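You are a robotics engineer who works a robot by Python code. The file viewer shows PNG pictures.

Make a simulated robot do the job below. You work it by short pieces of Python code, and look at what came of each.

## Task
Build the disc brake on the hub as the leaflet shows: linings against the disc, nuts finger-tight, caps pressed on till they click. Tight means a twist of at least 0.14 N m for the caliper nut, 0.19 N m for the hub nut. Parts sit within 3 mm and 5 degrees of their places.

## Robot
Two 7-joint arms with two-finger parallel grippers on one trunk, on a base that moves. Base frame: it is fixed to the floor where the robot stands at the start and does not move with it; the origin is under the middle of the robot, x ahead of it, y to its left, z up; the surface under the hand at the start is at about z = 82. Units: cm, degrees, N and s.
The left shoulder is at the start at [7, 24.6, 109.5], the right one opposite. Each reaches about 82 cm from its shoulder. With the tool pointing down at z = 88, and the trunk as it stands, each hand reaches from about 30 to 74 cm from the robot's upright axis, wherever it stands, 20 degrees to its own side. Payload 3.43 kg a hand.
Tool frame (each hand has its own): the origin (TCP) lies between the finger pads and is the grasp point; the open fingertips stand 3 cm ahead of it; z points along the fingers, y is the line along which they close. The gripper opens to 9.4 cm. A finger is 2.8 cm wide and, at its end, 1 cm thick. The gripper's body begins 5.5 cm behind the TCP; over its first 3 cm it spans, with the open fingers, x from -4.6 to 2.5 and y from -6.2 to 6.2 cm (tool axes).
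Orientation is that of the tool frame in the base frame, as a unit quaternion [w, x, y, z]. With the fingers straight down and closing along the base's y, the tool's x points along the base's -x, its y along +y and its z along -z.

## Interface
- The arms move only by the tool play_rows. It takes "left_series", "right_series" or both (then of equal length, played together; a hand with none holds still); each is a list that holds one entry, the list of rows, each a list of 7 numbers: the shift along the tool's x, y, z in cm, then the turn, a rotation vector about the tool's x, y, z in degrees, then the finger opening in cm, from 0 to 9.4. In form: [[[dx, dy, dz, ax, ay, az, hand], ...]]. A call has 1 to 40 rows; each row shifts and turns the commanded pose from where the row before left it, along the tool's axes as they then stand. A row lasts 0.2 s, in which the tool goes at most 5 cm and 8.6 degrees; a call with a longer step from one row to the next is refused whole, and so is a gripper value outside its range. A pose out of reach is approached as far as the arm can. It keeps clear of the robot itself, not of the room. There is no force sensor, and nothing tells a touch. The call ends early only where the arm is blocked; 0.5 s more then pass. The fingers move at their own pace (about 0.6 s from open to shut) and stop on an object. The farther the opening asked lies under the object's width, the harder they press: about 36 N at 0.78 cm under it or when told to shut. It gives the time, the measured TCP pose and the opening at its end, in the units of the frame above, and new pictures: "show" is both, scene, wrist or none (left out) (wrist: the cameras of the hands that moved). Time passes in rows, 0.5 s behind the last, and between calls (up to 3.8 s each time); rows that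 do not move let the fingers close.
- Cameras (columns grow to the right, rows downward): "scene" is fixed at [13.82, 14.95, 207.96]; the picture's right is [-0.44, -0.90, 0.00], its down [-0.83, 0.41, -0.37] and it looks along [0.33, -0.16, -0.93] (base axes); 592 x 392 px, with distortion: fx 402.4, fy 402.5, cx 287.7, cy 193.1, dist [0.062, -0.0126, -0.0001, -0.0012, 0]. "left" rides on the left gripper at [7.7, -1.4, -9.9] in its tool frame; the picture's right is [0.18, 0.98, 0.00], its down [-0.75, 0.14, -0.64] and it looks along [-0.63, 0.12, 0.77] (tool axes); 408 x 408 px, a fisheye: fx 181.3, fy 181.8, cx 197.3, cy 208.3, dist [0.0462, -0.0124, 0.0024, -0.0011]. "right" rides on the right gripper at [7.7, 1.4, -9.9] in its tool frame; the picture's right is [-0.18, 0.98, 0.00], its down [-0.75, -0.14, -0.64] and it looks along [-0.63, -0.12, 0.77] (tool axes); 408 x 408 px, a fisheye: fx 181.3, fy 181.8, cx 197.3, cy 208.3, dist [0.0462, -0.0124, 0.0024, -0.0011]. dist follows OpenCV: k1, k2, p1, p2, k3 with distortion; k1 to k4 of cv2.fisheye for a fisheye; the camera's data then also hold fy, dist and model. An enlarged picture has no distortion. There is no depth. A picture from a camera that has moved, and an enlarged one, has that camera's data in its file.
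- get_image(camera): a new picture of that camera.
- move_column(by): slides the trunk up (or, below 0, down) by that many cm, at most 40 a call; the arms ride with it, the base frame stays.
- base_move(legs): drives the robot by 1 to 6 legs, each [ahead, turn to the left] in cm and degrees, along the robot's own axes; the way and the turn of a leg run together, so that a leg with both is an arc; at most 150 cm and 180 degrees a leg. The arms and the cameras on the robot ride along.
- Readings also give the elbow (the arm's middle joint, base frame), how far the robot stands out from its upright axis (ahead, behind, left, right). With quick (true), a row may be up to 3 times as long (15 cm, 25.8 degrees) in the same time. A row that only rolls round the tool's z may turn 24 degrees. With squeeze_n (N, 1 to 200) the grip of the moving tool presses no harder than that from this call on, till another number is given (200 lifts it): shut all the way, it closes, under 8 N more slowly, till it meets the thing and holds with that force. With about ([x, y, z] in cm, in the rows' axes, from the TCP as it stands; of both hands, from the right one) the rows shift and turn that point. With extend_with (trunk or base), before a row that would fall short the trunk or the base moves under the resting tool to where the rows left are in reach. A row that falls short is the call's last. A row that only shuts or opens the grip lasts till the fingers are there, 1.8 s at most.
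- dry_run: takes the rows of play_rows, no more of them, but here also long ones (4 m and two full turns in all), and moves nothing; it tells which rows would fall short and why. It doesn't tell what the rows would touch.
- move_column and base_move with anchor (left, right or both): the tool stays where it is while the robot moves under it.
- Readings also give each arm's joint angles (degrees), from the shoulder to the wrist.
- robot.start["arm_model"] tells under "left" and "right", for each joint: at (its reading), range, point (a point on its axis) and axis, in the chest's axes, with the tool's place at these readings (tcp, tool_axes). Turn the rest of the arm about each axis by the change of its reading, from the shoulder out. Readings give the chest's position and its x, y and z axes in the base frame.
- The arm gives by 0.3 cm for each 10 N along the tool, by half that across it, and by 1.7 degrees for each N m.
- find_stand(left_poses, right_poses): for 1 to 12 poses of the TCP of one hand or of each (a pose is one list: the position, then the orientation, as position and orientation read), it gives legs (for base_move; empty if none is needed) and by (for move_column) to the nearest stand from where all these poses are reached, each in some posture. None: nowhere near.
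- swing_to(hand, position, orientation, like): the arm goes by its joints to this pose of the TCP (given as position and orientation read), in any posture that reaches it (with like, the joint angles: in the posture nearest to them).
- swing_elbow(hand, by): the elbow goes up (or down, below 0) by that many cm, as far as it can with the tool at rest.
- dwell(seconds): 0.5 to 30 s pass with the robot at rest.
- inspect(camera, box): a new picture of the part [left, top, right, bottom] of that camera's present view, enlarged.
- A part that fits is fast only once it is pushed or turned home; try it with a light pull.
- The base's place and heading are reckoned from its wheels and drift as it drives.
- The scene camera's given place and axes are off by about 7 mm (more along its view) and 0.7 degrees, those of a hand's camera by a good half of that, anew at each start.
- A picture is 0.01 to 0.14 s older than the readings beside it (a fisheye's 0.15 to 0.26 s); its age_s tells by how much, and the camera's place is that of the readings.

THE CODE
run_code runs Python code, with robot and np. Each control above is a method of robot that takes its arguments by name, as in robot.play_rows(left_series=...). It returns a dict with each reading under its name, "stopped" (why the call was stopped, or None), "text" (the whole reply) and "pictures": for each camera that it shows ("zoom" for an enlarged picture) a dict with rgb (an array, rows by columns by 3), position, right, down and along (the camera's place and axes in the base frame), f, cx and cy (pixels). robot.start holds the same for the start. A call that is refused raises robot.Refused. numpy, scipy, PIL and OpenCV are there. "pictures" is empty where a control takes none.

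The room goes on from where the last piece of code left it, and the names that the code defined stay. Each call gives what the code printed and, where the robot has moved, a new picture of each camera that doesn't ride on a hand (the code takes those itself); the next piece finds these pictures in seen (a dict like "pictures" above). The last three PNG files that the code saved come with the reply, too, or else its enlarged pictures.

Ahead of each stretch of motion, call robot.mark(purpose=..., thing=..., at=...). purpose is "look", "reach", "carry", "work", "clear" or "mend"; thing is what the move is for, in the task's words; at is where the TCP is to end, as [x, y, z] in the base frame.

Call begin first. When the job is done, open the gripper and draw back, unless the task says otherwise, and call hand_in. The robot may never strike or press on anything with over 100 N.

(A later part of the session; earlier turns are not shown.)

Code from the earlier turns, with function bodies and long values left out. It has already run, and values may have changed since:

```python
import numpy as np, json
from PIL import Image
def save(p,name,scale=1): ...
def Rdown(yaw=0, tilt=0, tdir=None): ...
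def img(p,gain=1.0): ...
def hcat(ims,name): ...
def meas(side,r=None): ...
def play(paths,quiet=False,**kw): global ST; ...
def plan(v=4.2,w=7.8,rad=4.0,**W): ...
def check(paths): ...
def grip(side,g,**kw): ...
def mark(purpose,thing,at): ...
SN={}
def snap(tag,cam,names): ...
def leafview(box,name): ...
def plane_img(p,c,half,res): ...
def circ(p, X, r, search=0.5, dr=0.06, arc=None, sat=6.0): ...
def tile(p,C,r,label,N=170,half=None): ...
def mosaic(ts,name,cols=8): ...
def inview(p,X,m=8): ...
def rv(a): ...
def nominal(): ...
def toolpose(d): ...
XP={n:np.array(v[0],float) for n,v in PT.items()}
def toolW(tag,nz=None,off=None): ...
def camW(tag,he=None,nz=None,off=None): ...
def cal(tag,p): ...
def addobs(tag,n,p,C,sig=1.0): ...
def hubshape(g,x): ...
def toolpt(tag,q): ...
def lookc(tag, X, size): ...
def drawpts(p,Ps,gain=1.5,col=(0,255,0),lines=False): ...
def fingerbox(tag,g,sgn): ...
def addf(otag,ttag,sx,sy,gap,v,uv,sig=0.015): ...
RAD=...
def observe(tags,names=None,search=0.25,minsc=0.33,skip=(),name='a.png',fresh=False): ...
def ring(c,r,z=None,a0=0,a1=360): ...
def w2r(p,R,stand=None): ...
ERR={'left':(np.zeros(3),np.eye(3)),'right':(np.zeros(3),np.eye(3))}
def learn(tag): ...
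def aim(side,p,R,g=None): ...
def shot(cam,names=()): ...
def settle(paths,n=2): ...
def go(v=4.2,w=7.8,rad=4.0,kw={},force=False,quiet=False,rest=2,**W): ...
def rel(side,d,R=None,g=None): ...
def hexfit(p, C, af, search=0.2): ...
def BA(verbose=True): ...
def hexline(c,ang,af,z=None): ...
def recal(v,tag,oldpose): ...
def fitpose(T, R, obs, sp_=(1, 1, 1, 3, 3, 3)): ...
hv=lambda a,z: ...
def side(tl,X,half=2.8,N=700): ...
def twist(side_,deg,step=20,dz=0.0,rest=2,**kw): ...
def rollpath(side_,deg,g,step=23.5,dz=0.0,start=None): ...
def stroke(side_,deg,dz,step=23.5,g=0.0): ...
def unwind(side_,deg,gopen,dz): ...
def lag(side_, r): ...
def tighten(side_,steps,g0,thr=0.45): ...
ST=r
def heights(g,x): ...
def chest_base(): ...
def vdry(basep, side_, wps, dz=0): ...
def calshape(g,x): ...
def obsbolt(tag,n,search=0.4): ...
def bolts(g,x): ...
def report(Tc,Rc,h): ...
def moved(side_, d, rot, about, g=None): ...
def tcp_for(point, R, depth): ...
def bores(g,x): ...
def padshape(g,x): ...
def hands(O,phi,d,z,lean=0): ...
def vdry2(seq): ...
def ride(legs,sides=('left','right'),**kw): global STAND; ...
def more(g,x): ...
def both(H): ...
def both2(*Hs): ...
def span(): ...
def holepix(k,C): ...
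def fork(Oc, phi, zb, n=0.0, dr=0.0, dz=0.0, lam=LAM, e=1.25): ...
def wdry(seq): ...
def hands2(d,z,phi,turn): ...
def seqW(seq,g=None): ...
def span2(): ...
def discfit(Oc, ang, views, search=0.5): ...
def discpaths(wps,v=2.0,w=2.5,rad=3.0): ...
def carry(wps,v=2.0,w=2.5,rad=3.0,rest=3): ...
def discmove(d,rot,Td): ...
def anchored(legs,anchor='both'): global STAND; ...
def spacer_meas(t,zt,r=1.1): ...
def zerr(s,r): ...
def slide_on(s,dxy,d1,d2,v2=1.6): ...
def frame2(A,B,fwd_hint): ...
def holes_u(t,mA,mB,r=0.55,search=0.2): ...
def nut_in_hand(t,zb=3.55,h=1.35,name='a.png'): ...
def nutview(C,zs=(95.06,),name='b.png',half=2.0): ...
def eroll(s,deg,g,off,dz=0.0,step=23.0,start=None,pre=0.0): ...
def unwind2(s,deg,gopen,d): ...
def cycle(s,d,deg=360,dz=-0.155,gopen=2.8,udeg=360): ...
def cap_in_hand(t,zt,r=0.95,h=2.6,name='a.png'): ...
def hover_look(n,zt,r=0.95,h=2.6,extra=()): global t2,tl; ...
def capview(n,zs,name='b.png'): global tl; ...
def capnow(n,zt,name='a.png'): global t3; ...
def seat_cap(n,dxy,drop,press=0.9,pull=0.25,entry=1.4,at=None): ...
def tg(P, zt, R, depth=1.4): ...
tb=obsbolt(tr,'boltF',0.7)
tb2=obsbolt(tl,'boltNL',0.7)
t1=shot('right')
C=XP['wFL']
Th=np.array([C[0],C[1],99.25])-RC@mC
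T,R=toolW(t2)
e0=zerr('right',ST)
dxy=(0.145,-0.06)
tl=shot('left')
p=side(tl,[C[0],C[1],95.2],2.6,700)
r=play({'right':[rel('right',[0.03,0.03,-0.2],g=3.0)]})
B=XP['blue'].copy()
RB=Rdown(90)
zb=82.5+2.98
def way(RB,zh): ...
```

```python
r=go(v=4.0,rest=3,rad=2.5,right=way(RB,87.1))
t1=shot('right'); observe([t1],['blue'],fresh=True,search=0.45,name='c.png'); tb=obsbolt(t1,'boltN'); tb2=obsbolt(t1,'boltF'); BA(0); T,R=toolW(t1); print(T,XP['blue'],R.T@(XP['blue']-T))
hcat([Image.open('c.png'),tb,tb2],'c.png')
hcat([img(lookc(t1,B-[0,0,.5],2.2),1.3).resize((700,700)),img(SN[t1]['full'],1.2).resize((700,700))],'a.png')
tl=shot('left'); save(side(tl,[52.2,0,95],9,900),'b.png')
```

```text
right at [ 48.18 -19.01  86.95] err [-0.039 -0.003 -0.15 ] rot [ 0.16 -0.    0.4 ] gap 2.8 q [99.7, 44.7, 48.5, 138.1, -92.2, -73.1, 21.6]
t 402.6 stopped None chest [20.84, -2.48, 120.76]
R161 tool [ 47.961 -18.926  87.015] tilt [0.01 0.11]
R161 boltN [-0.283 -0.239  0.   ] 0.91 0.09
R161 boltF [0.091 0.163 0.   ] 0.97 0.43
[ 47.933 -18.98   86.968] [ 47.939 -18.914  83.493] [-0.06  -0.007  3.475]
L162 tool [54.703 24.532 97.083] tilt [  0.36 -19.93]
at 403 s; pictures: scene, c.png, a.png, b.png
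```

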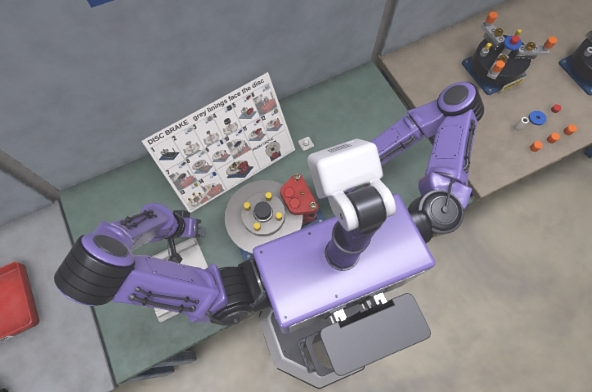

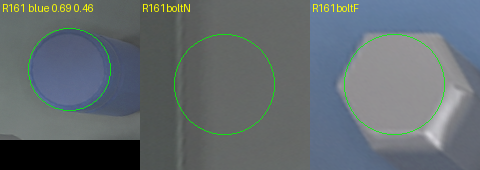

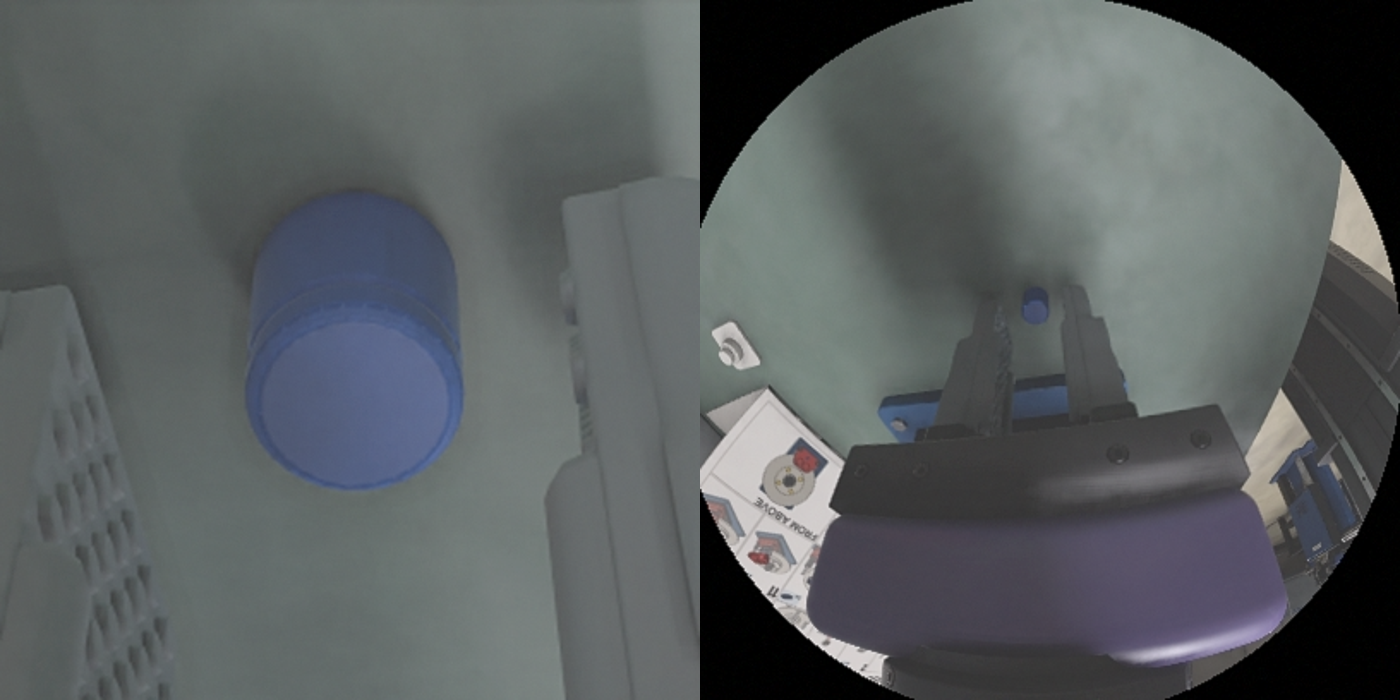

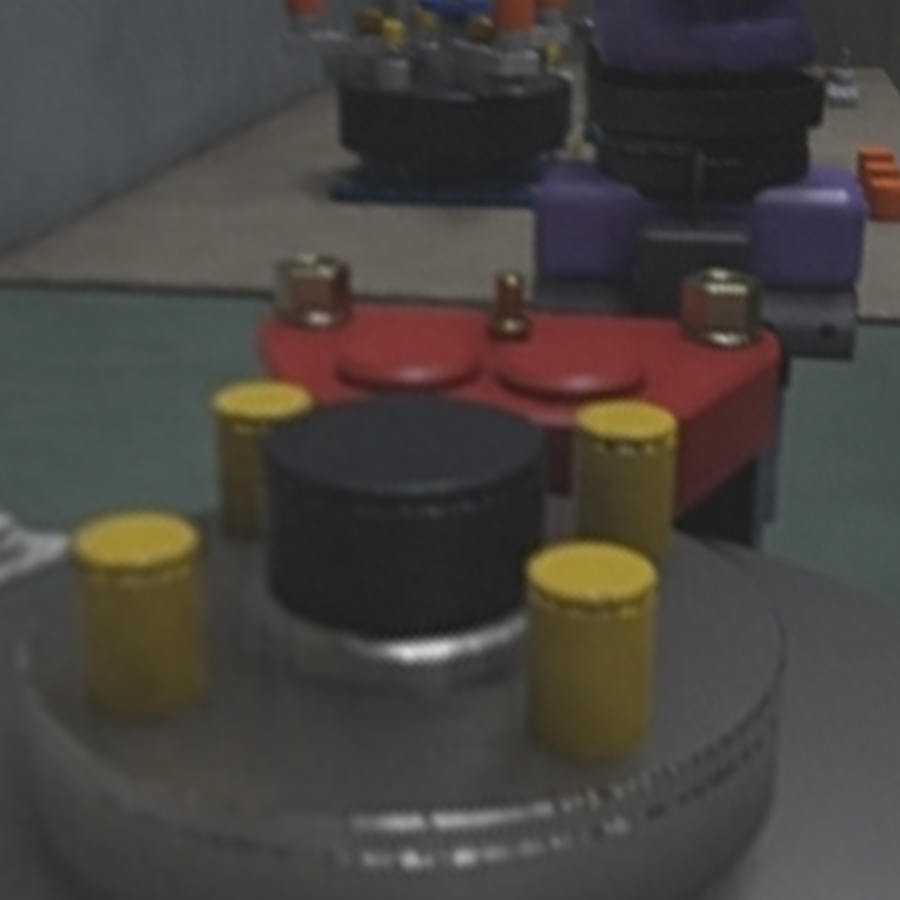

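```python
learn(t1); RAD.pop('blue',None)
r=go(v=0.9,rest=1,right=[aim('right',(B[0],B[1],zb),RB,2.8)]); zpick=meas('right')[0][2]
NP=XP['nip'].copy(); Th=np.array([NP[0],NP[1],101.3])
mark('carry','blue cap',Th-[0,0,2.3])
r=grip('right',0.0)
if 1.0<r['right_finger_gap']<1.5:
    r=go(v=3.8,rest=3,rad=2.5,right=[aim('right',(B[0]+0.3,B[1],zb+1.6),RB,0),aim('right',(52,-18,93),RB,0),aim('right',(52.4,-14,101.6),RB,0),aim('right',Th,RB,0)])
    t2=shot('right'); tl=shot('left'); obsbolt(tl,'boltNL'); obsbolt(t2,'boltF'); obsbolt(t2,'boltN'); BA(0)
    T,R=toolW(t2); print(T); c1,c2=cap_in_hand(t2,np.array([0,0,2.0]),0.69,1.45)
    p=lookc(t2,NP,1.5); drawpts(p,[ring(NP,0.35),ring(c2[0],c2[1])],1.8).resize((700,700)).save('c.png')
    p=side(tl,NP+[0,0,0.8],2.2,700); drawpts(p,[ring(c2[0],c2[1]),ring(c1[0],c1[1]),ring(NP,.35)],1.8).save('b.png')
```

```text
track err right [-0.051 -0.054 -0.132] [0.09  0.021 0.321]
right at [ 48.21 -19.06  85.55] err [-0.015 -0.118 -0.062] rot [ 0.17 -0.06  0.07] gap 2.8 q [97.8, 43.5, 47.9, 136.2, -94.5, -71.8, 22.2]
t 403.8 stopped None chest [20.85, -2.47, 120.76]
right at [ 48.22 -19.06  85.53] err [-0.005 -0.118 -0.082] rot [ 0.17 -0.06  0.07] gap 1.3 q [97.8, 43.5, 47.9, 136.2, -94.5, -71.8, 22.2]
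t 404.3 stopped None chest [20.85, -2.47, 120.76]
right at [ 52.52  -8.58 101.46] err [-0.009 -0.228  0.028] rot [ 0.01 -0.06  0.07] gap 1.3 q [117.1, 25.7, 68.0, 127.9, -52.5, -80.9, 23.1]
t 406.7 stopped None chest [20.86, -2.54, 120.72]
R163 tool [ 52.353  -8.416 101.421] tilt [ 0.08 -0.12]
L164 tool [54.698 24.532 97.087] tilt [  0.36 -19.92]
L164 boltNL [ 0.055 -0.018  0.   ] 0.87 0.41
R163 boltF [0.088 0.02  0.   ] 1.04 0.36
R163 boltN [0.015 0.005 0.   ] 0.89 0.7
[ 52.318  -8.418 101.358]
top [52.324 -8.481 99.358] [ 0.06  -0.004  2.   ] [0.671 0.405] 
bot [52.298 -8.531 97.958] [0.106 0.023 3.4  ] [0.693 0.618]
at 407 s; pictures: scene, a.png, c.png, b.png
```

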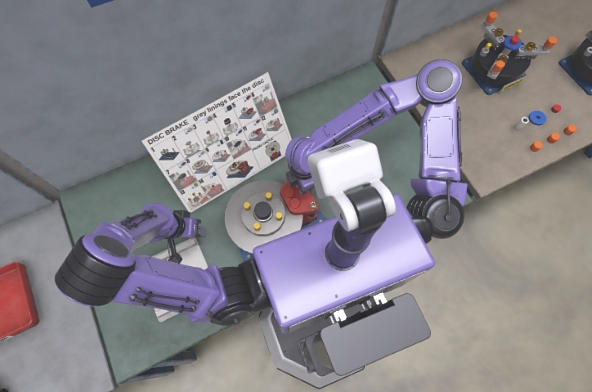

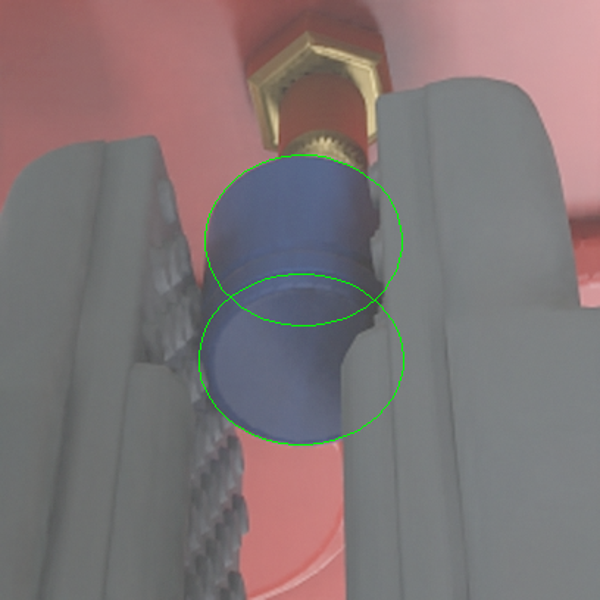

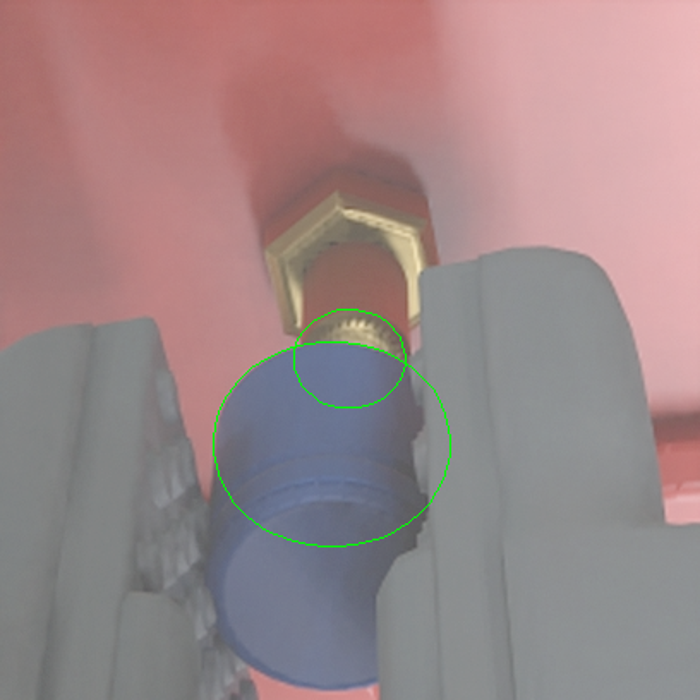

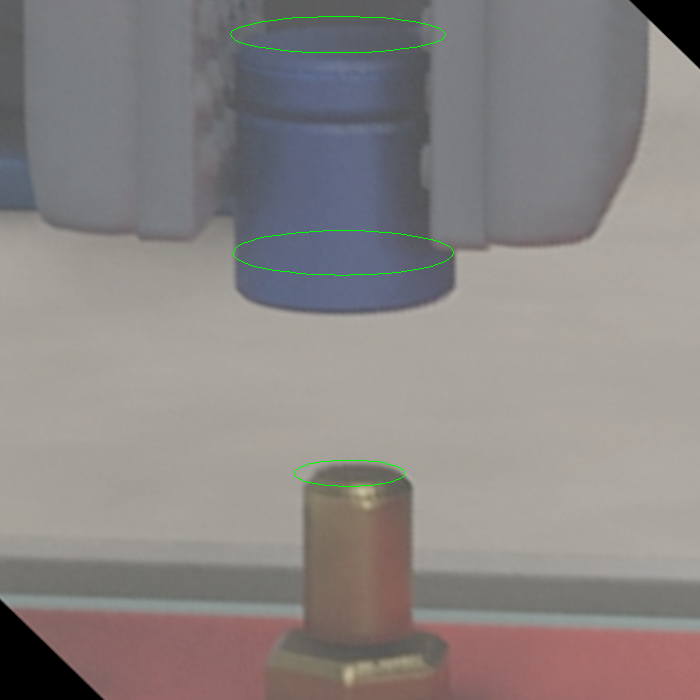

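```python
r=go(v=0.5,rest=3,right=[rel('right',[-0.105,0.19,-0.85])])
t3=shot('right'); tl=shot('left'); obsbolt(tl,'boltNL'); obsbolt(t3,'boltN'); BA(0); T,R=toolW(t3); print(T)
NP2=np.array([52.205,-8.24,96.51]); cb=T+R@[0,0.01,3.58]
p=lookc(t3,NP,1.5); drawpts(p,[ring(NP2,0.35),ring(NP2,0.35,95.53),ring(cb,.69)],1.8).resize((700,700)).save('c.png')
p=side(tl,NP+[0,0,0.2],1.8,700); drawpts(p,[ring(cb,.69),ring(NP2,.35)],1.8).save('b.png'); print(cb)
```

```text
right at [ 52.42  -8.32 100.39] err [-0.004 -0.158 -0.192] rot [ 0.01 -0.06  0.07] gap 1.3 q [116.4, 24.7, 67.4, 127.7, -54.0, -79.9, 23.5]
t 408.1 stopped None chest [20.87, -2.53, 120.72]
R165 tool [ 52.187  -8.201 100.451] tilt [ 0.1  -0.12]
L166 tool [54.693 24.548 97.087] tilt [  0.36 -19.93]
L166 boltNL [ 0.032 -0.013  0.   ] 0.86 0.41
R165 boltN [-0.057 -0.107  0.   ] 0.88 0.7
[ 52.23   -8.121 100.453]
[52.228 -8.126 96.873]
at 408 s; pictures: scene, c.png, b.png
```

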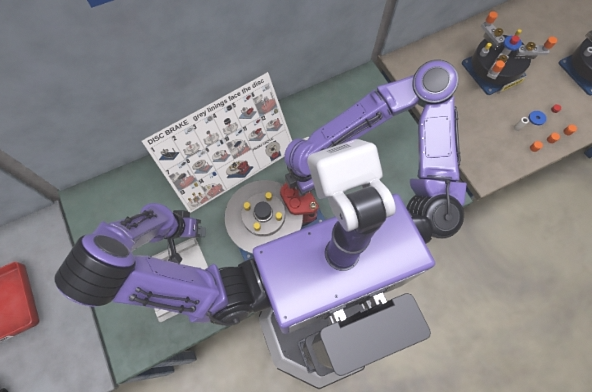

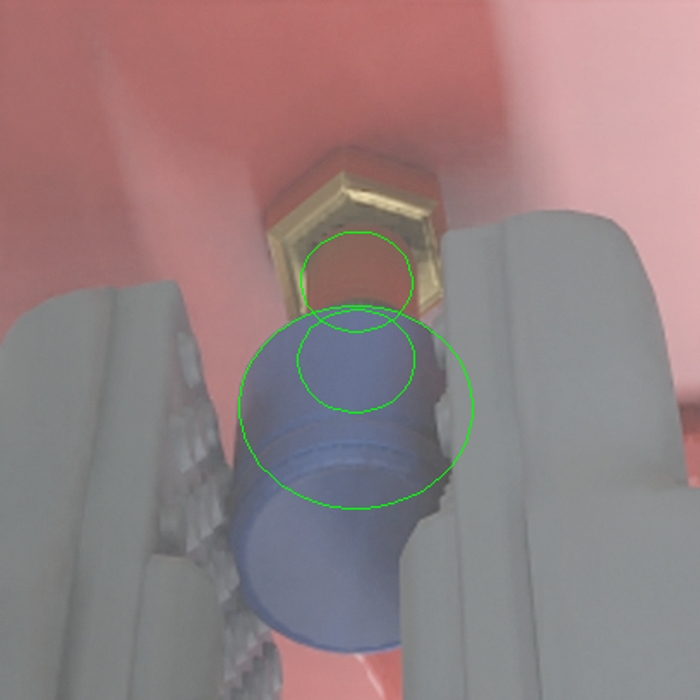

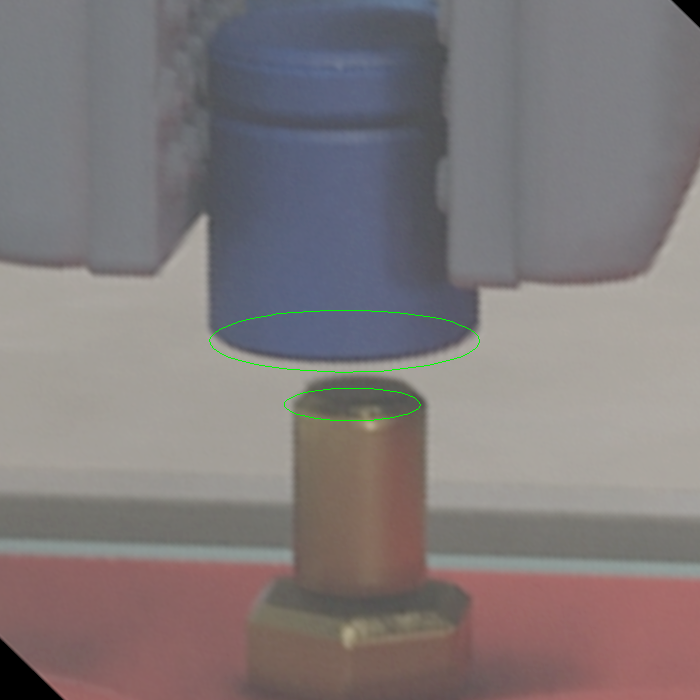

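```python
e0=zerr('right',ST)
r=go(v=0.2,rest=2,rad=0.05,right=[rel('right',[-0.06,-0.12,-0.1]),rel('right',[-0.06,-0.12,-0.9])])
t3=shot('right'); tl=shot('left'); obsbolt(tl,'boltNL'); obsbolt(t3,'boltN'); BA(0); T,R=toolW(t3); print(T,zerr('right',r)-e0)
cb=T+R@[0,0.01,3.55]
p=lookc(t3,NP,1.5); drawpts(p,[ring(cb,.69)],1.8).resize((700,700)).save('c.png')
p=side(tl,NP-[0,0,0.2],1.8,700); drawpts(p,[ring(cb,.69)],1.8).save('b.png'); print(cb)
```

```text
right at [52.5  -8.36 99.76] err [ 0.136 -0.078  0.078] rot [ 0.01 -0.06  0.07] gap 1.3 q [115.6, 24.5, 66.4, 127.9, -55.8, -78.8, 23.7]
t 410.0 stopped None chest [20.86, -2.54, 120.72]
R167 tool [52.251 -8.262 99.743] tilt [ 0.12 -0.14]
L168 tool [54.699 24.55  97.087] tilt [  0.36 -19.93]
L168 boltNL [0.063 0.044 0.   ] 0.94 0.43
R167 boltN [ 0.046 -0.033  0.   ] 0.89 0.71
[52.217 -8.24  99.753] 0.27000000000001023
[52.214 -8.248 96.203]
at 410 s; pictures: scene, c.png, b.png
```

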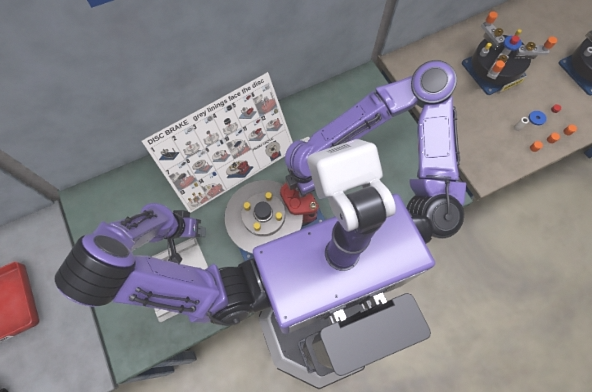

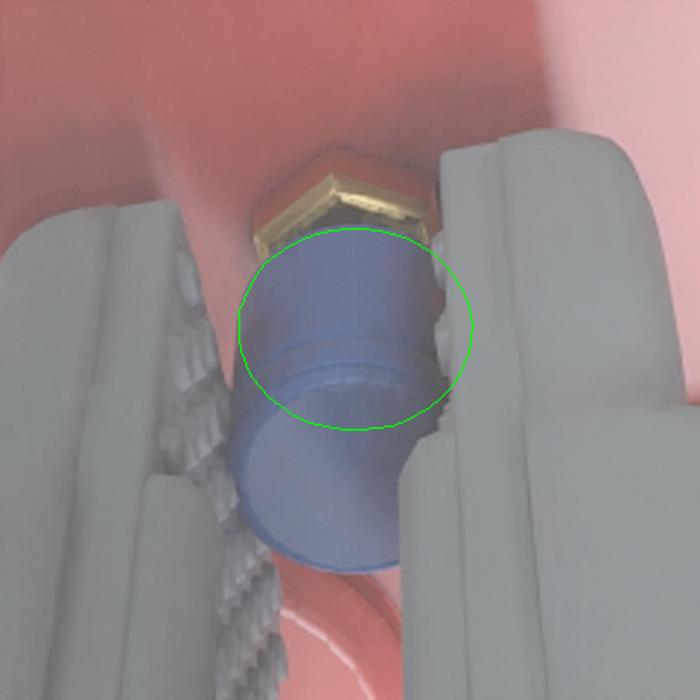

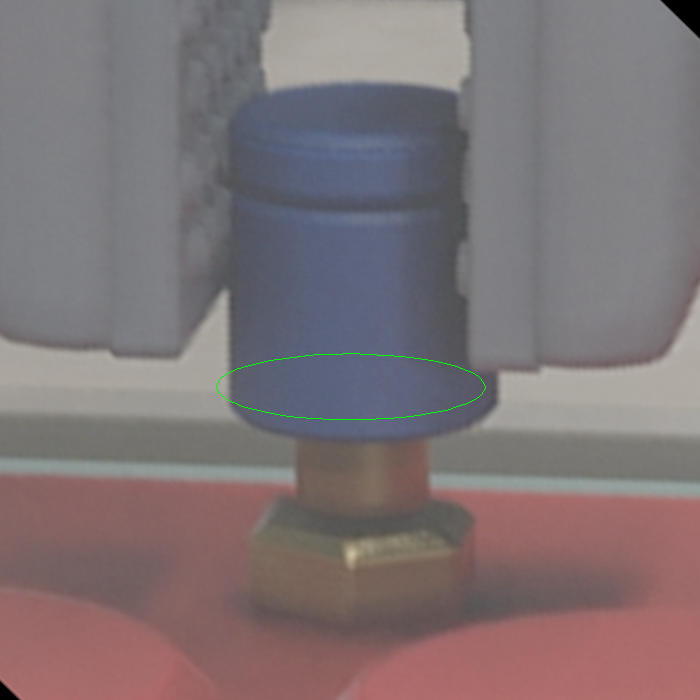

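```python
mark('work','blue cap',(52.2,-8.3,99.2))
r=go(v=0.3,rest=2,right=[rel('right',[0,0,-1.25])])
tl=shot('left'); obsbolt(tl,'boltNL'); BA(0)
p=side(tl,NP-[0,0,0.2],1.8,700); img(p,1.8).save('b.png'); Pdown=p
```

```text
right at [52.39 -8.41 99.04] err [ 0.026 -0.128  0.608] rot [ 0.09 -0.47  0.07] gap 1.3 q [115.2, 24.1, 65.6, 127.7, -57.2, -78.0, 23.8]
t 411.7 stopped None chest [20.63, -2.53, 120.66]
L169 tool [54.54  24.551 97.211] tilt [  0.39 -19.96]
L169 boltNL [ 0.007 -0.043  0.   ] 0.95 0.42
at 412 s; pictures: scene, b.png
```

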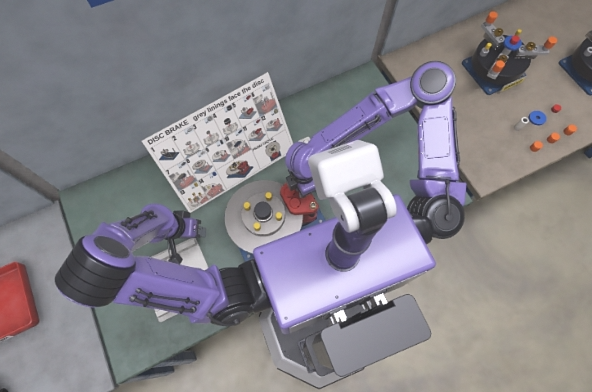

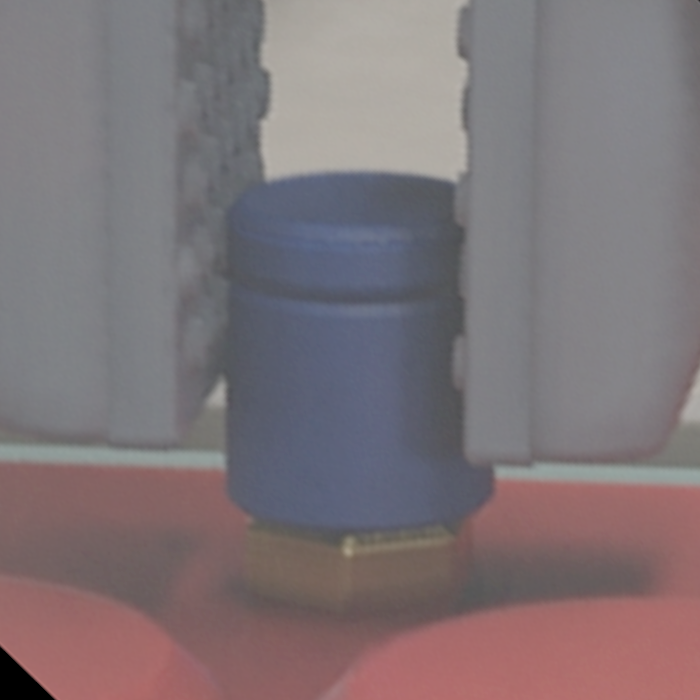

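```python
z1=meas('right')[0][2]
r=go(v=0.35,rest=2,right=[rel('right',[0,0,0.69+0.22])]); print('rise',meas('right')[0][2]-z1)
tl=shot('left'); obsbolt(tl,'boltNL'); BA(0)
p=side(tl,NP-[0,0,0.2],1.8,700); hcat([img(Pdown,1.8),img(p,1.8)],'b.png')
```

```text
right at [52.41 -8.42 99.04] err [ 0.046 -0.138 -0.302] rot [-0.07 -0.14  0.07] gap 1.3 q [115.1, 24.5, 66.2, 127.9, -56.6, -78.7, 23.9]
t 413.2 stopped None chest [20.95, -2.47, 120.48]
rise 0.0
L170 tool [54.542 24.714 97.258] tilt [  0.31 -19.95]
L170 boltNL [-0.148  0.081  0.   ] 0.95 0.43
at 413 s; pictures: scene, b.png
```

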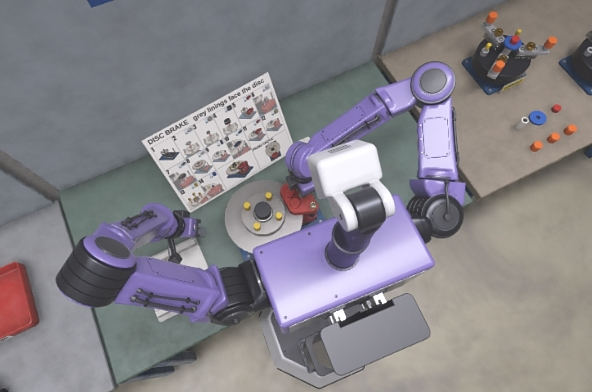

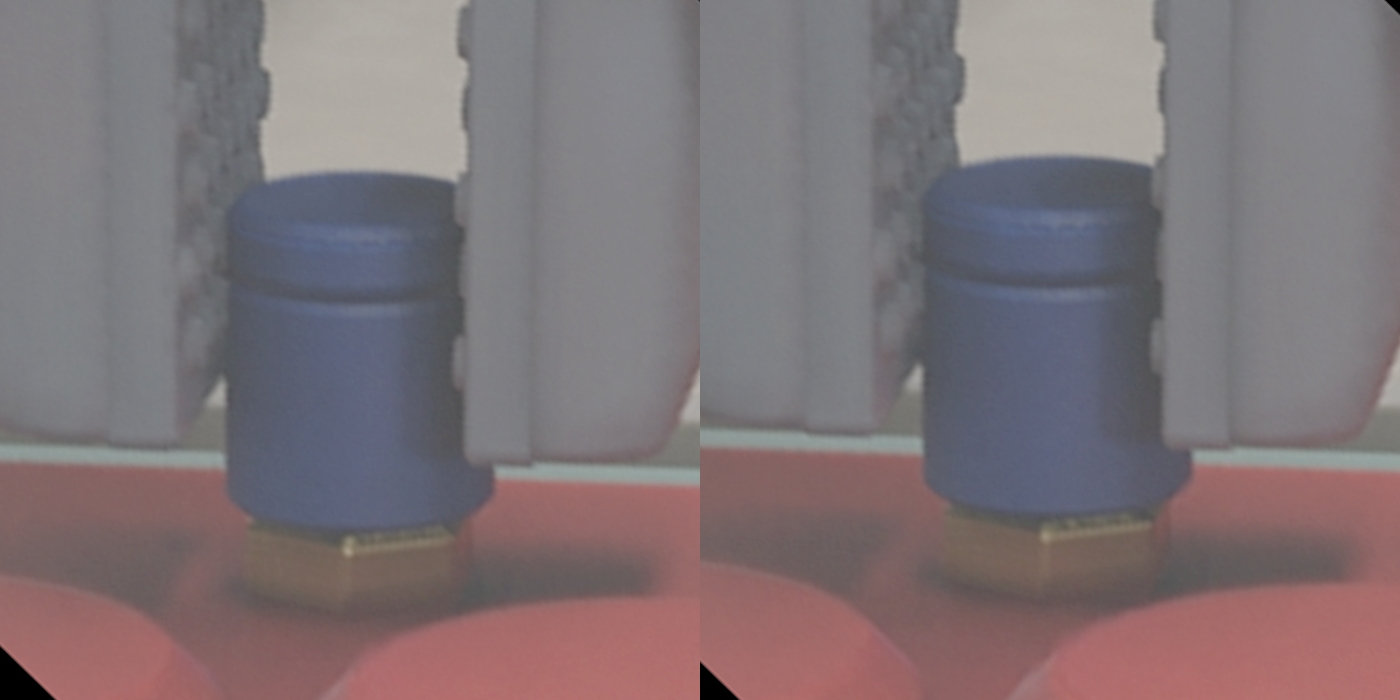

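```python
mark('clear','blue cap',(58,-25,103))
r=grip('right',3.0); print('hand rose on release by',round(meas('right')[0][2]-z1,2))
r=go(v=3.8,rest=3,rad=3,right=[rel('right',[0,0,4.0],g=4.0),aim('right',(58,-25,103),Rdown(70),9.4)])
tr=shot('right'); tl=shot('left'); sc=shot('scene')
save(lookc(sc,[52.2,0,93],17),'a.png',2)
hcat([img(side(tl,[52.2,-6,95],7,700),1.4),img(side(tl,[52.2,6,94.5],6,700),1.4)],'b.png')
hcat([img(SN[tr]['full'],1.2).resize((700,700)),img(side(tr,[52.2,-9,91],8,700),1.4)],'c.png')
```

```text
right at [52.41 -8.44 99.34] err [ 0.046 -0.158 -0.002] rot [-0.07 -0.14  0.07] gap 2.99 q [115.2, 24.6, 66.3, 127.8, -56.4, -78.8, 23.8]
t 413.8 stopped None chest [20.93, -2.45, 120.5]
hand rose on release by 0.3
right at [ 58.18 -25.14 102.97] err [-0.109 -0.088 -0.162] rot [-0.1  -0.11  0.02] gap 9.38 q [125.0, 57.2, 56.7, 128.9, -50.4, -91.5, 17.3]
t 416.1 stopped None chest [20.89, -2.44, 120.33]
R171 tool [ 57.961 -25.041 103.067] tilt [ 0.17 -0.22]
L172 tool [54.554 24.705 97.234] tilt [  0.31 -19.95]
at 416 s; pictures: scene, a.png, b.png, c.png
```

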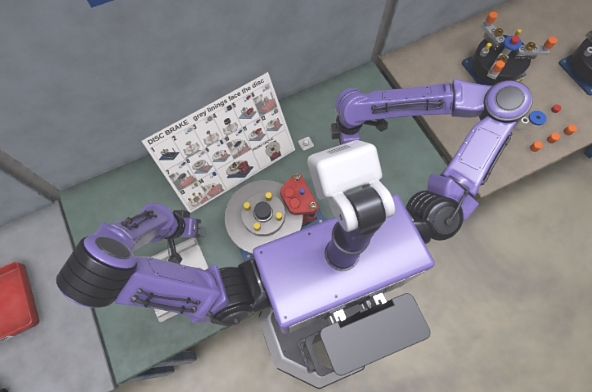

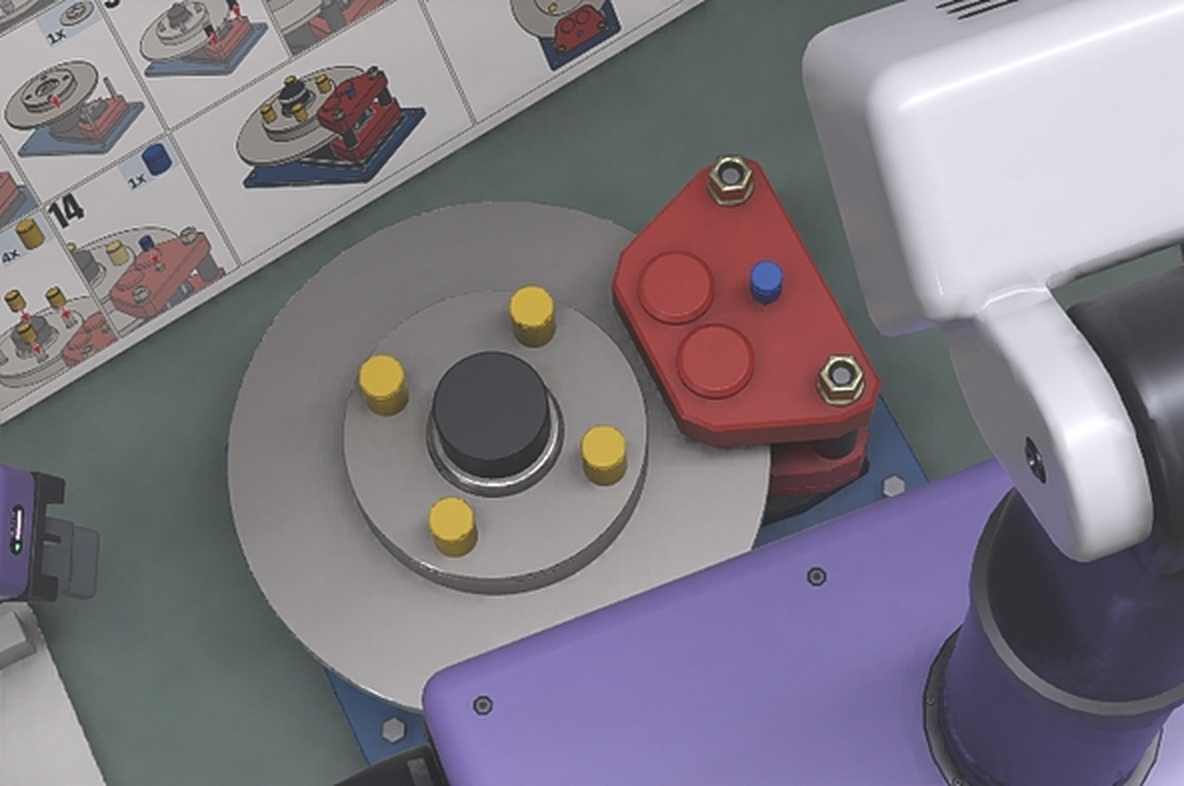

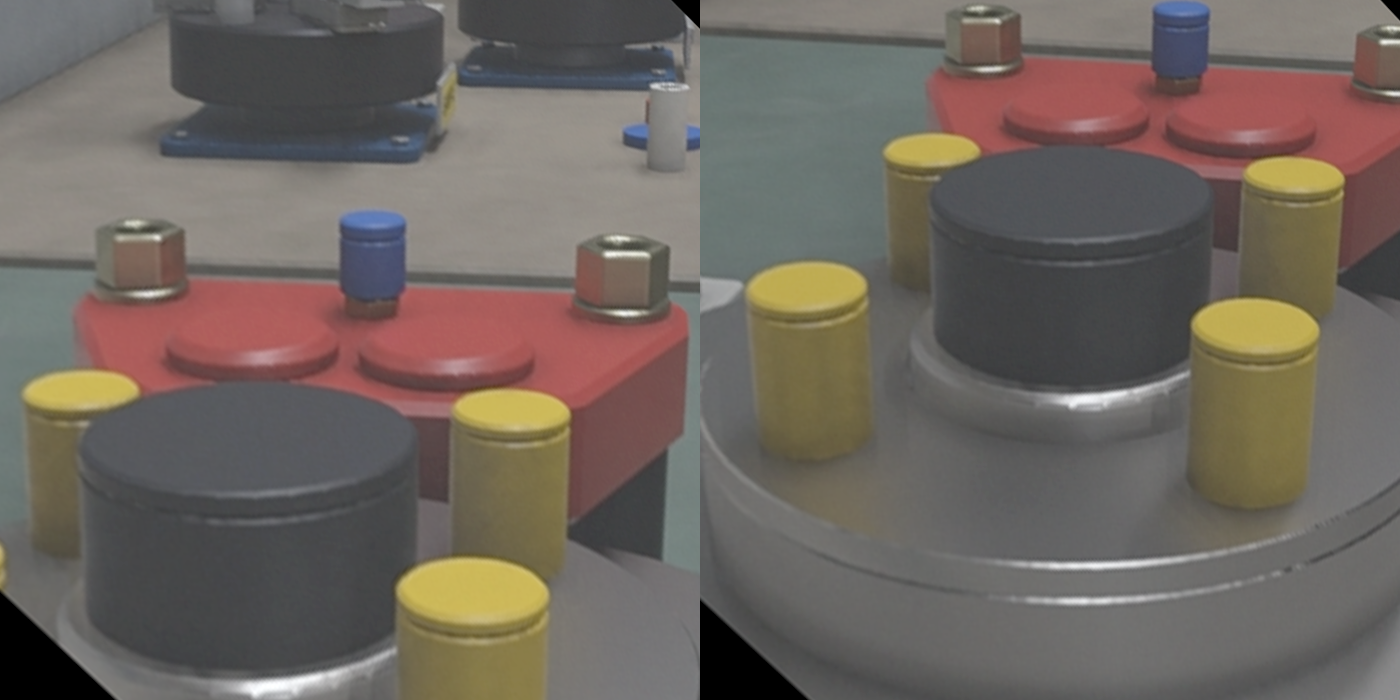

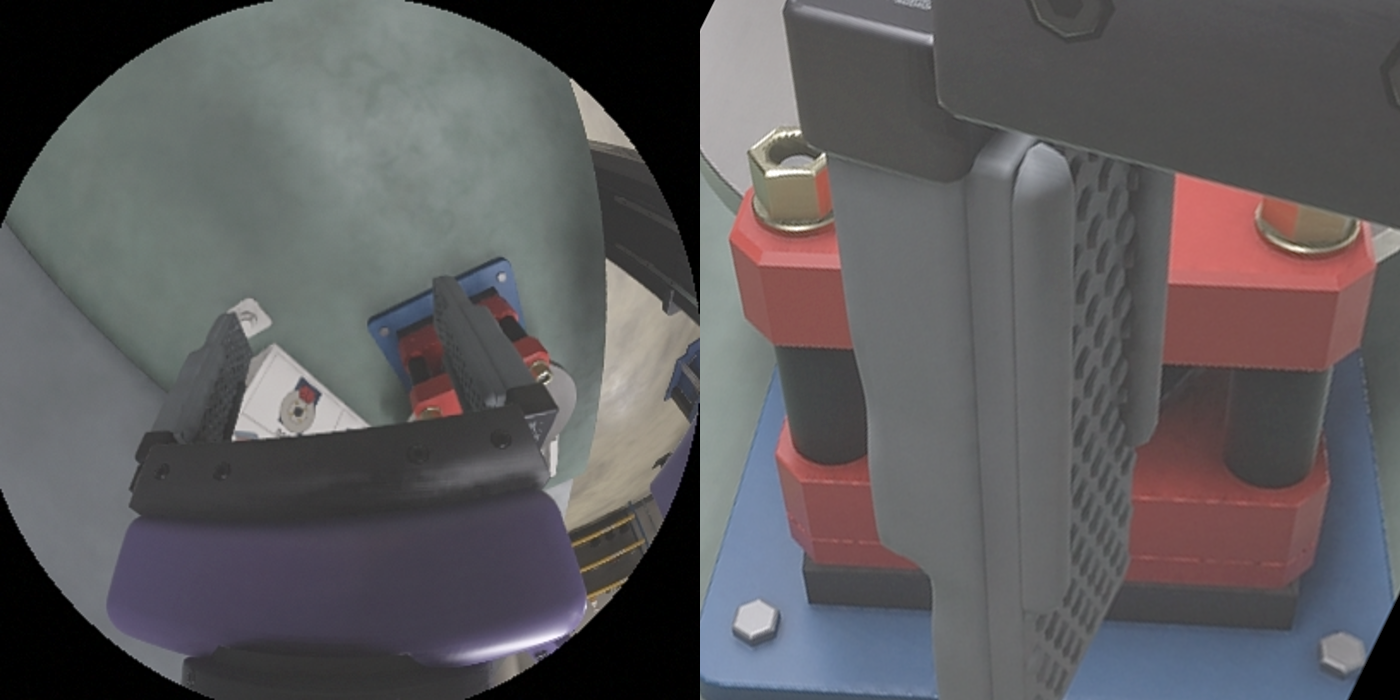

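```python
mark('clear','disc brake',(57,32,103))
r=go(v=3.0,rest=2,left=[aim('left',(57,32,103),Rdown(-30,15,-90),9.4)])
sc=shot('scene'); save(SN[sc]['full'],'a.png',2); save(lookc(sc,[52.2,0,93],15),'b.png',1.5)
```

```text
left at [ 57.28  31.91 102.95] err [-0.085  0.08  -0.065] rot [-0.23 -0.06 -0.05] gap 9.39 q [169.6, 12.0, -32.8, 131.4, 26.3, -48.4, -57.5]
t 417.7 stopped None chest [20.74, -2.42, 120.47]
at 418 s; pictures: scene, a.png, b.png
```

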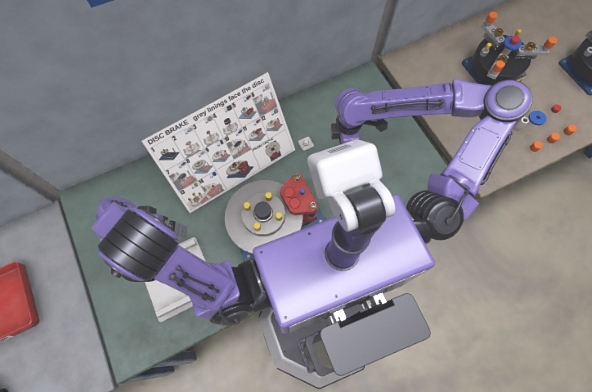

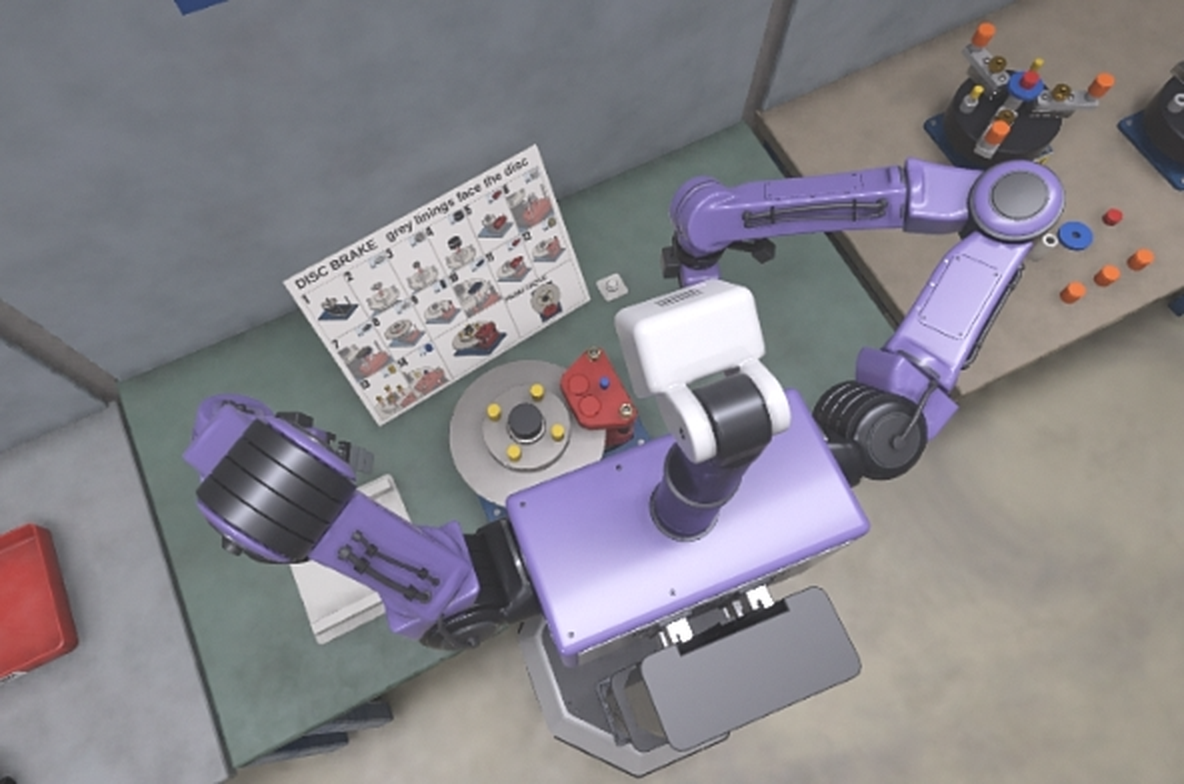

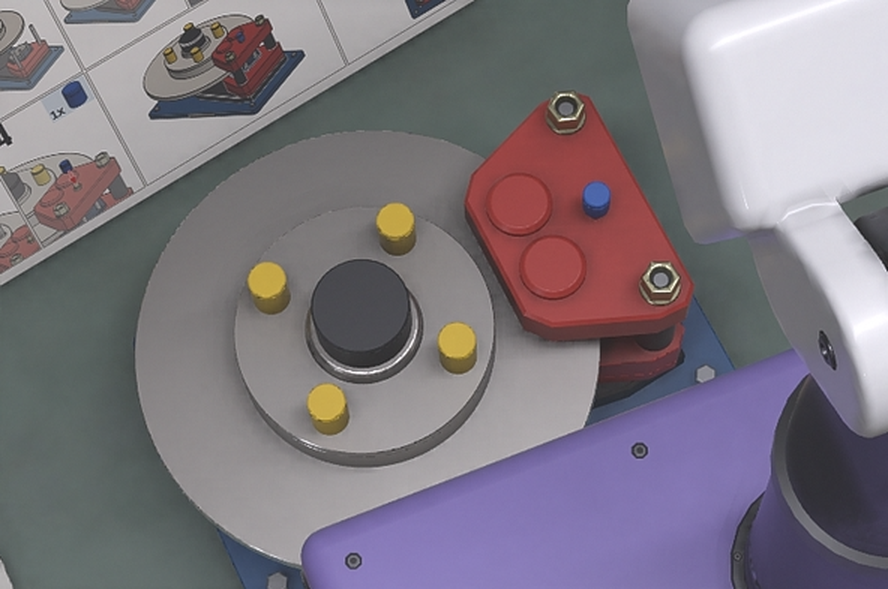

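Request:
hand_in()

```text
Handed in.
```

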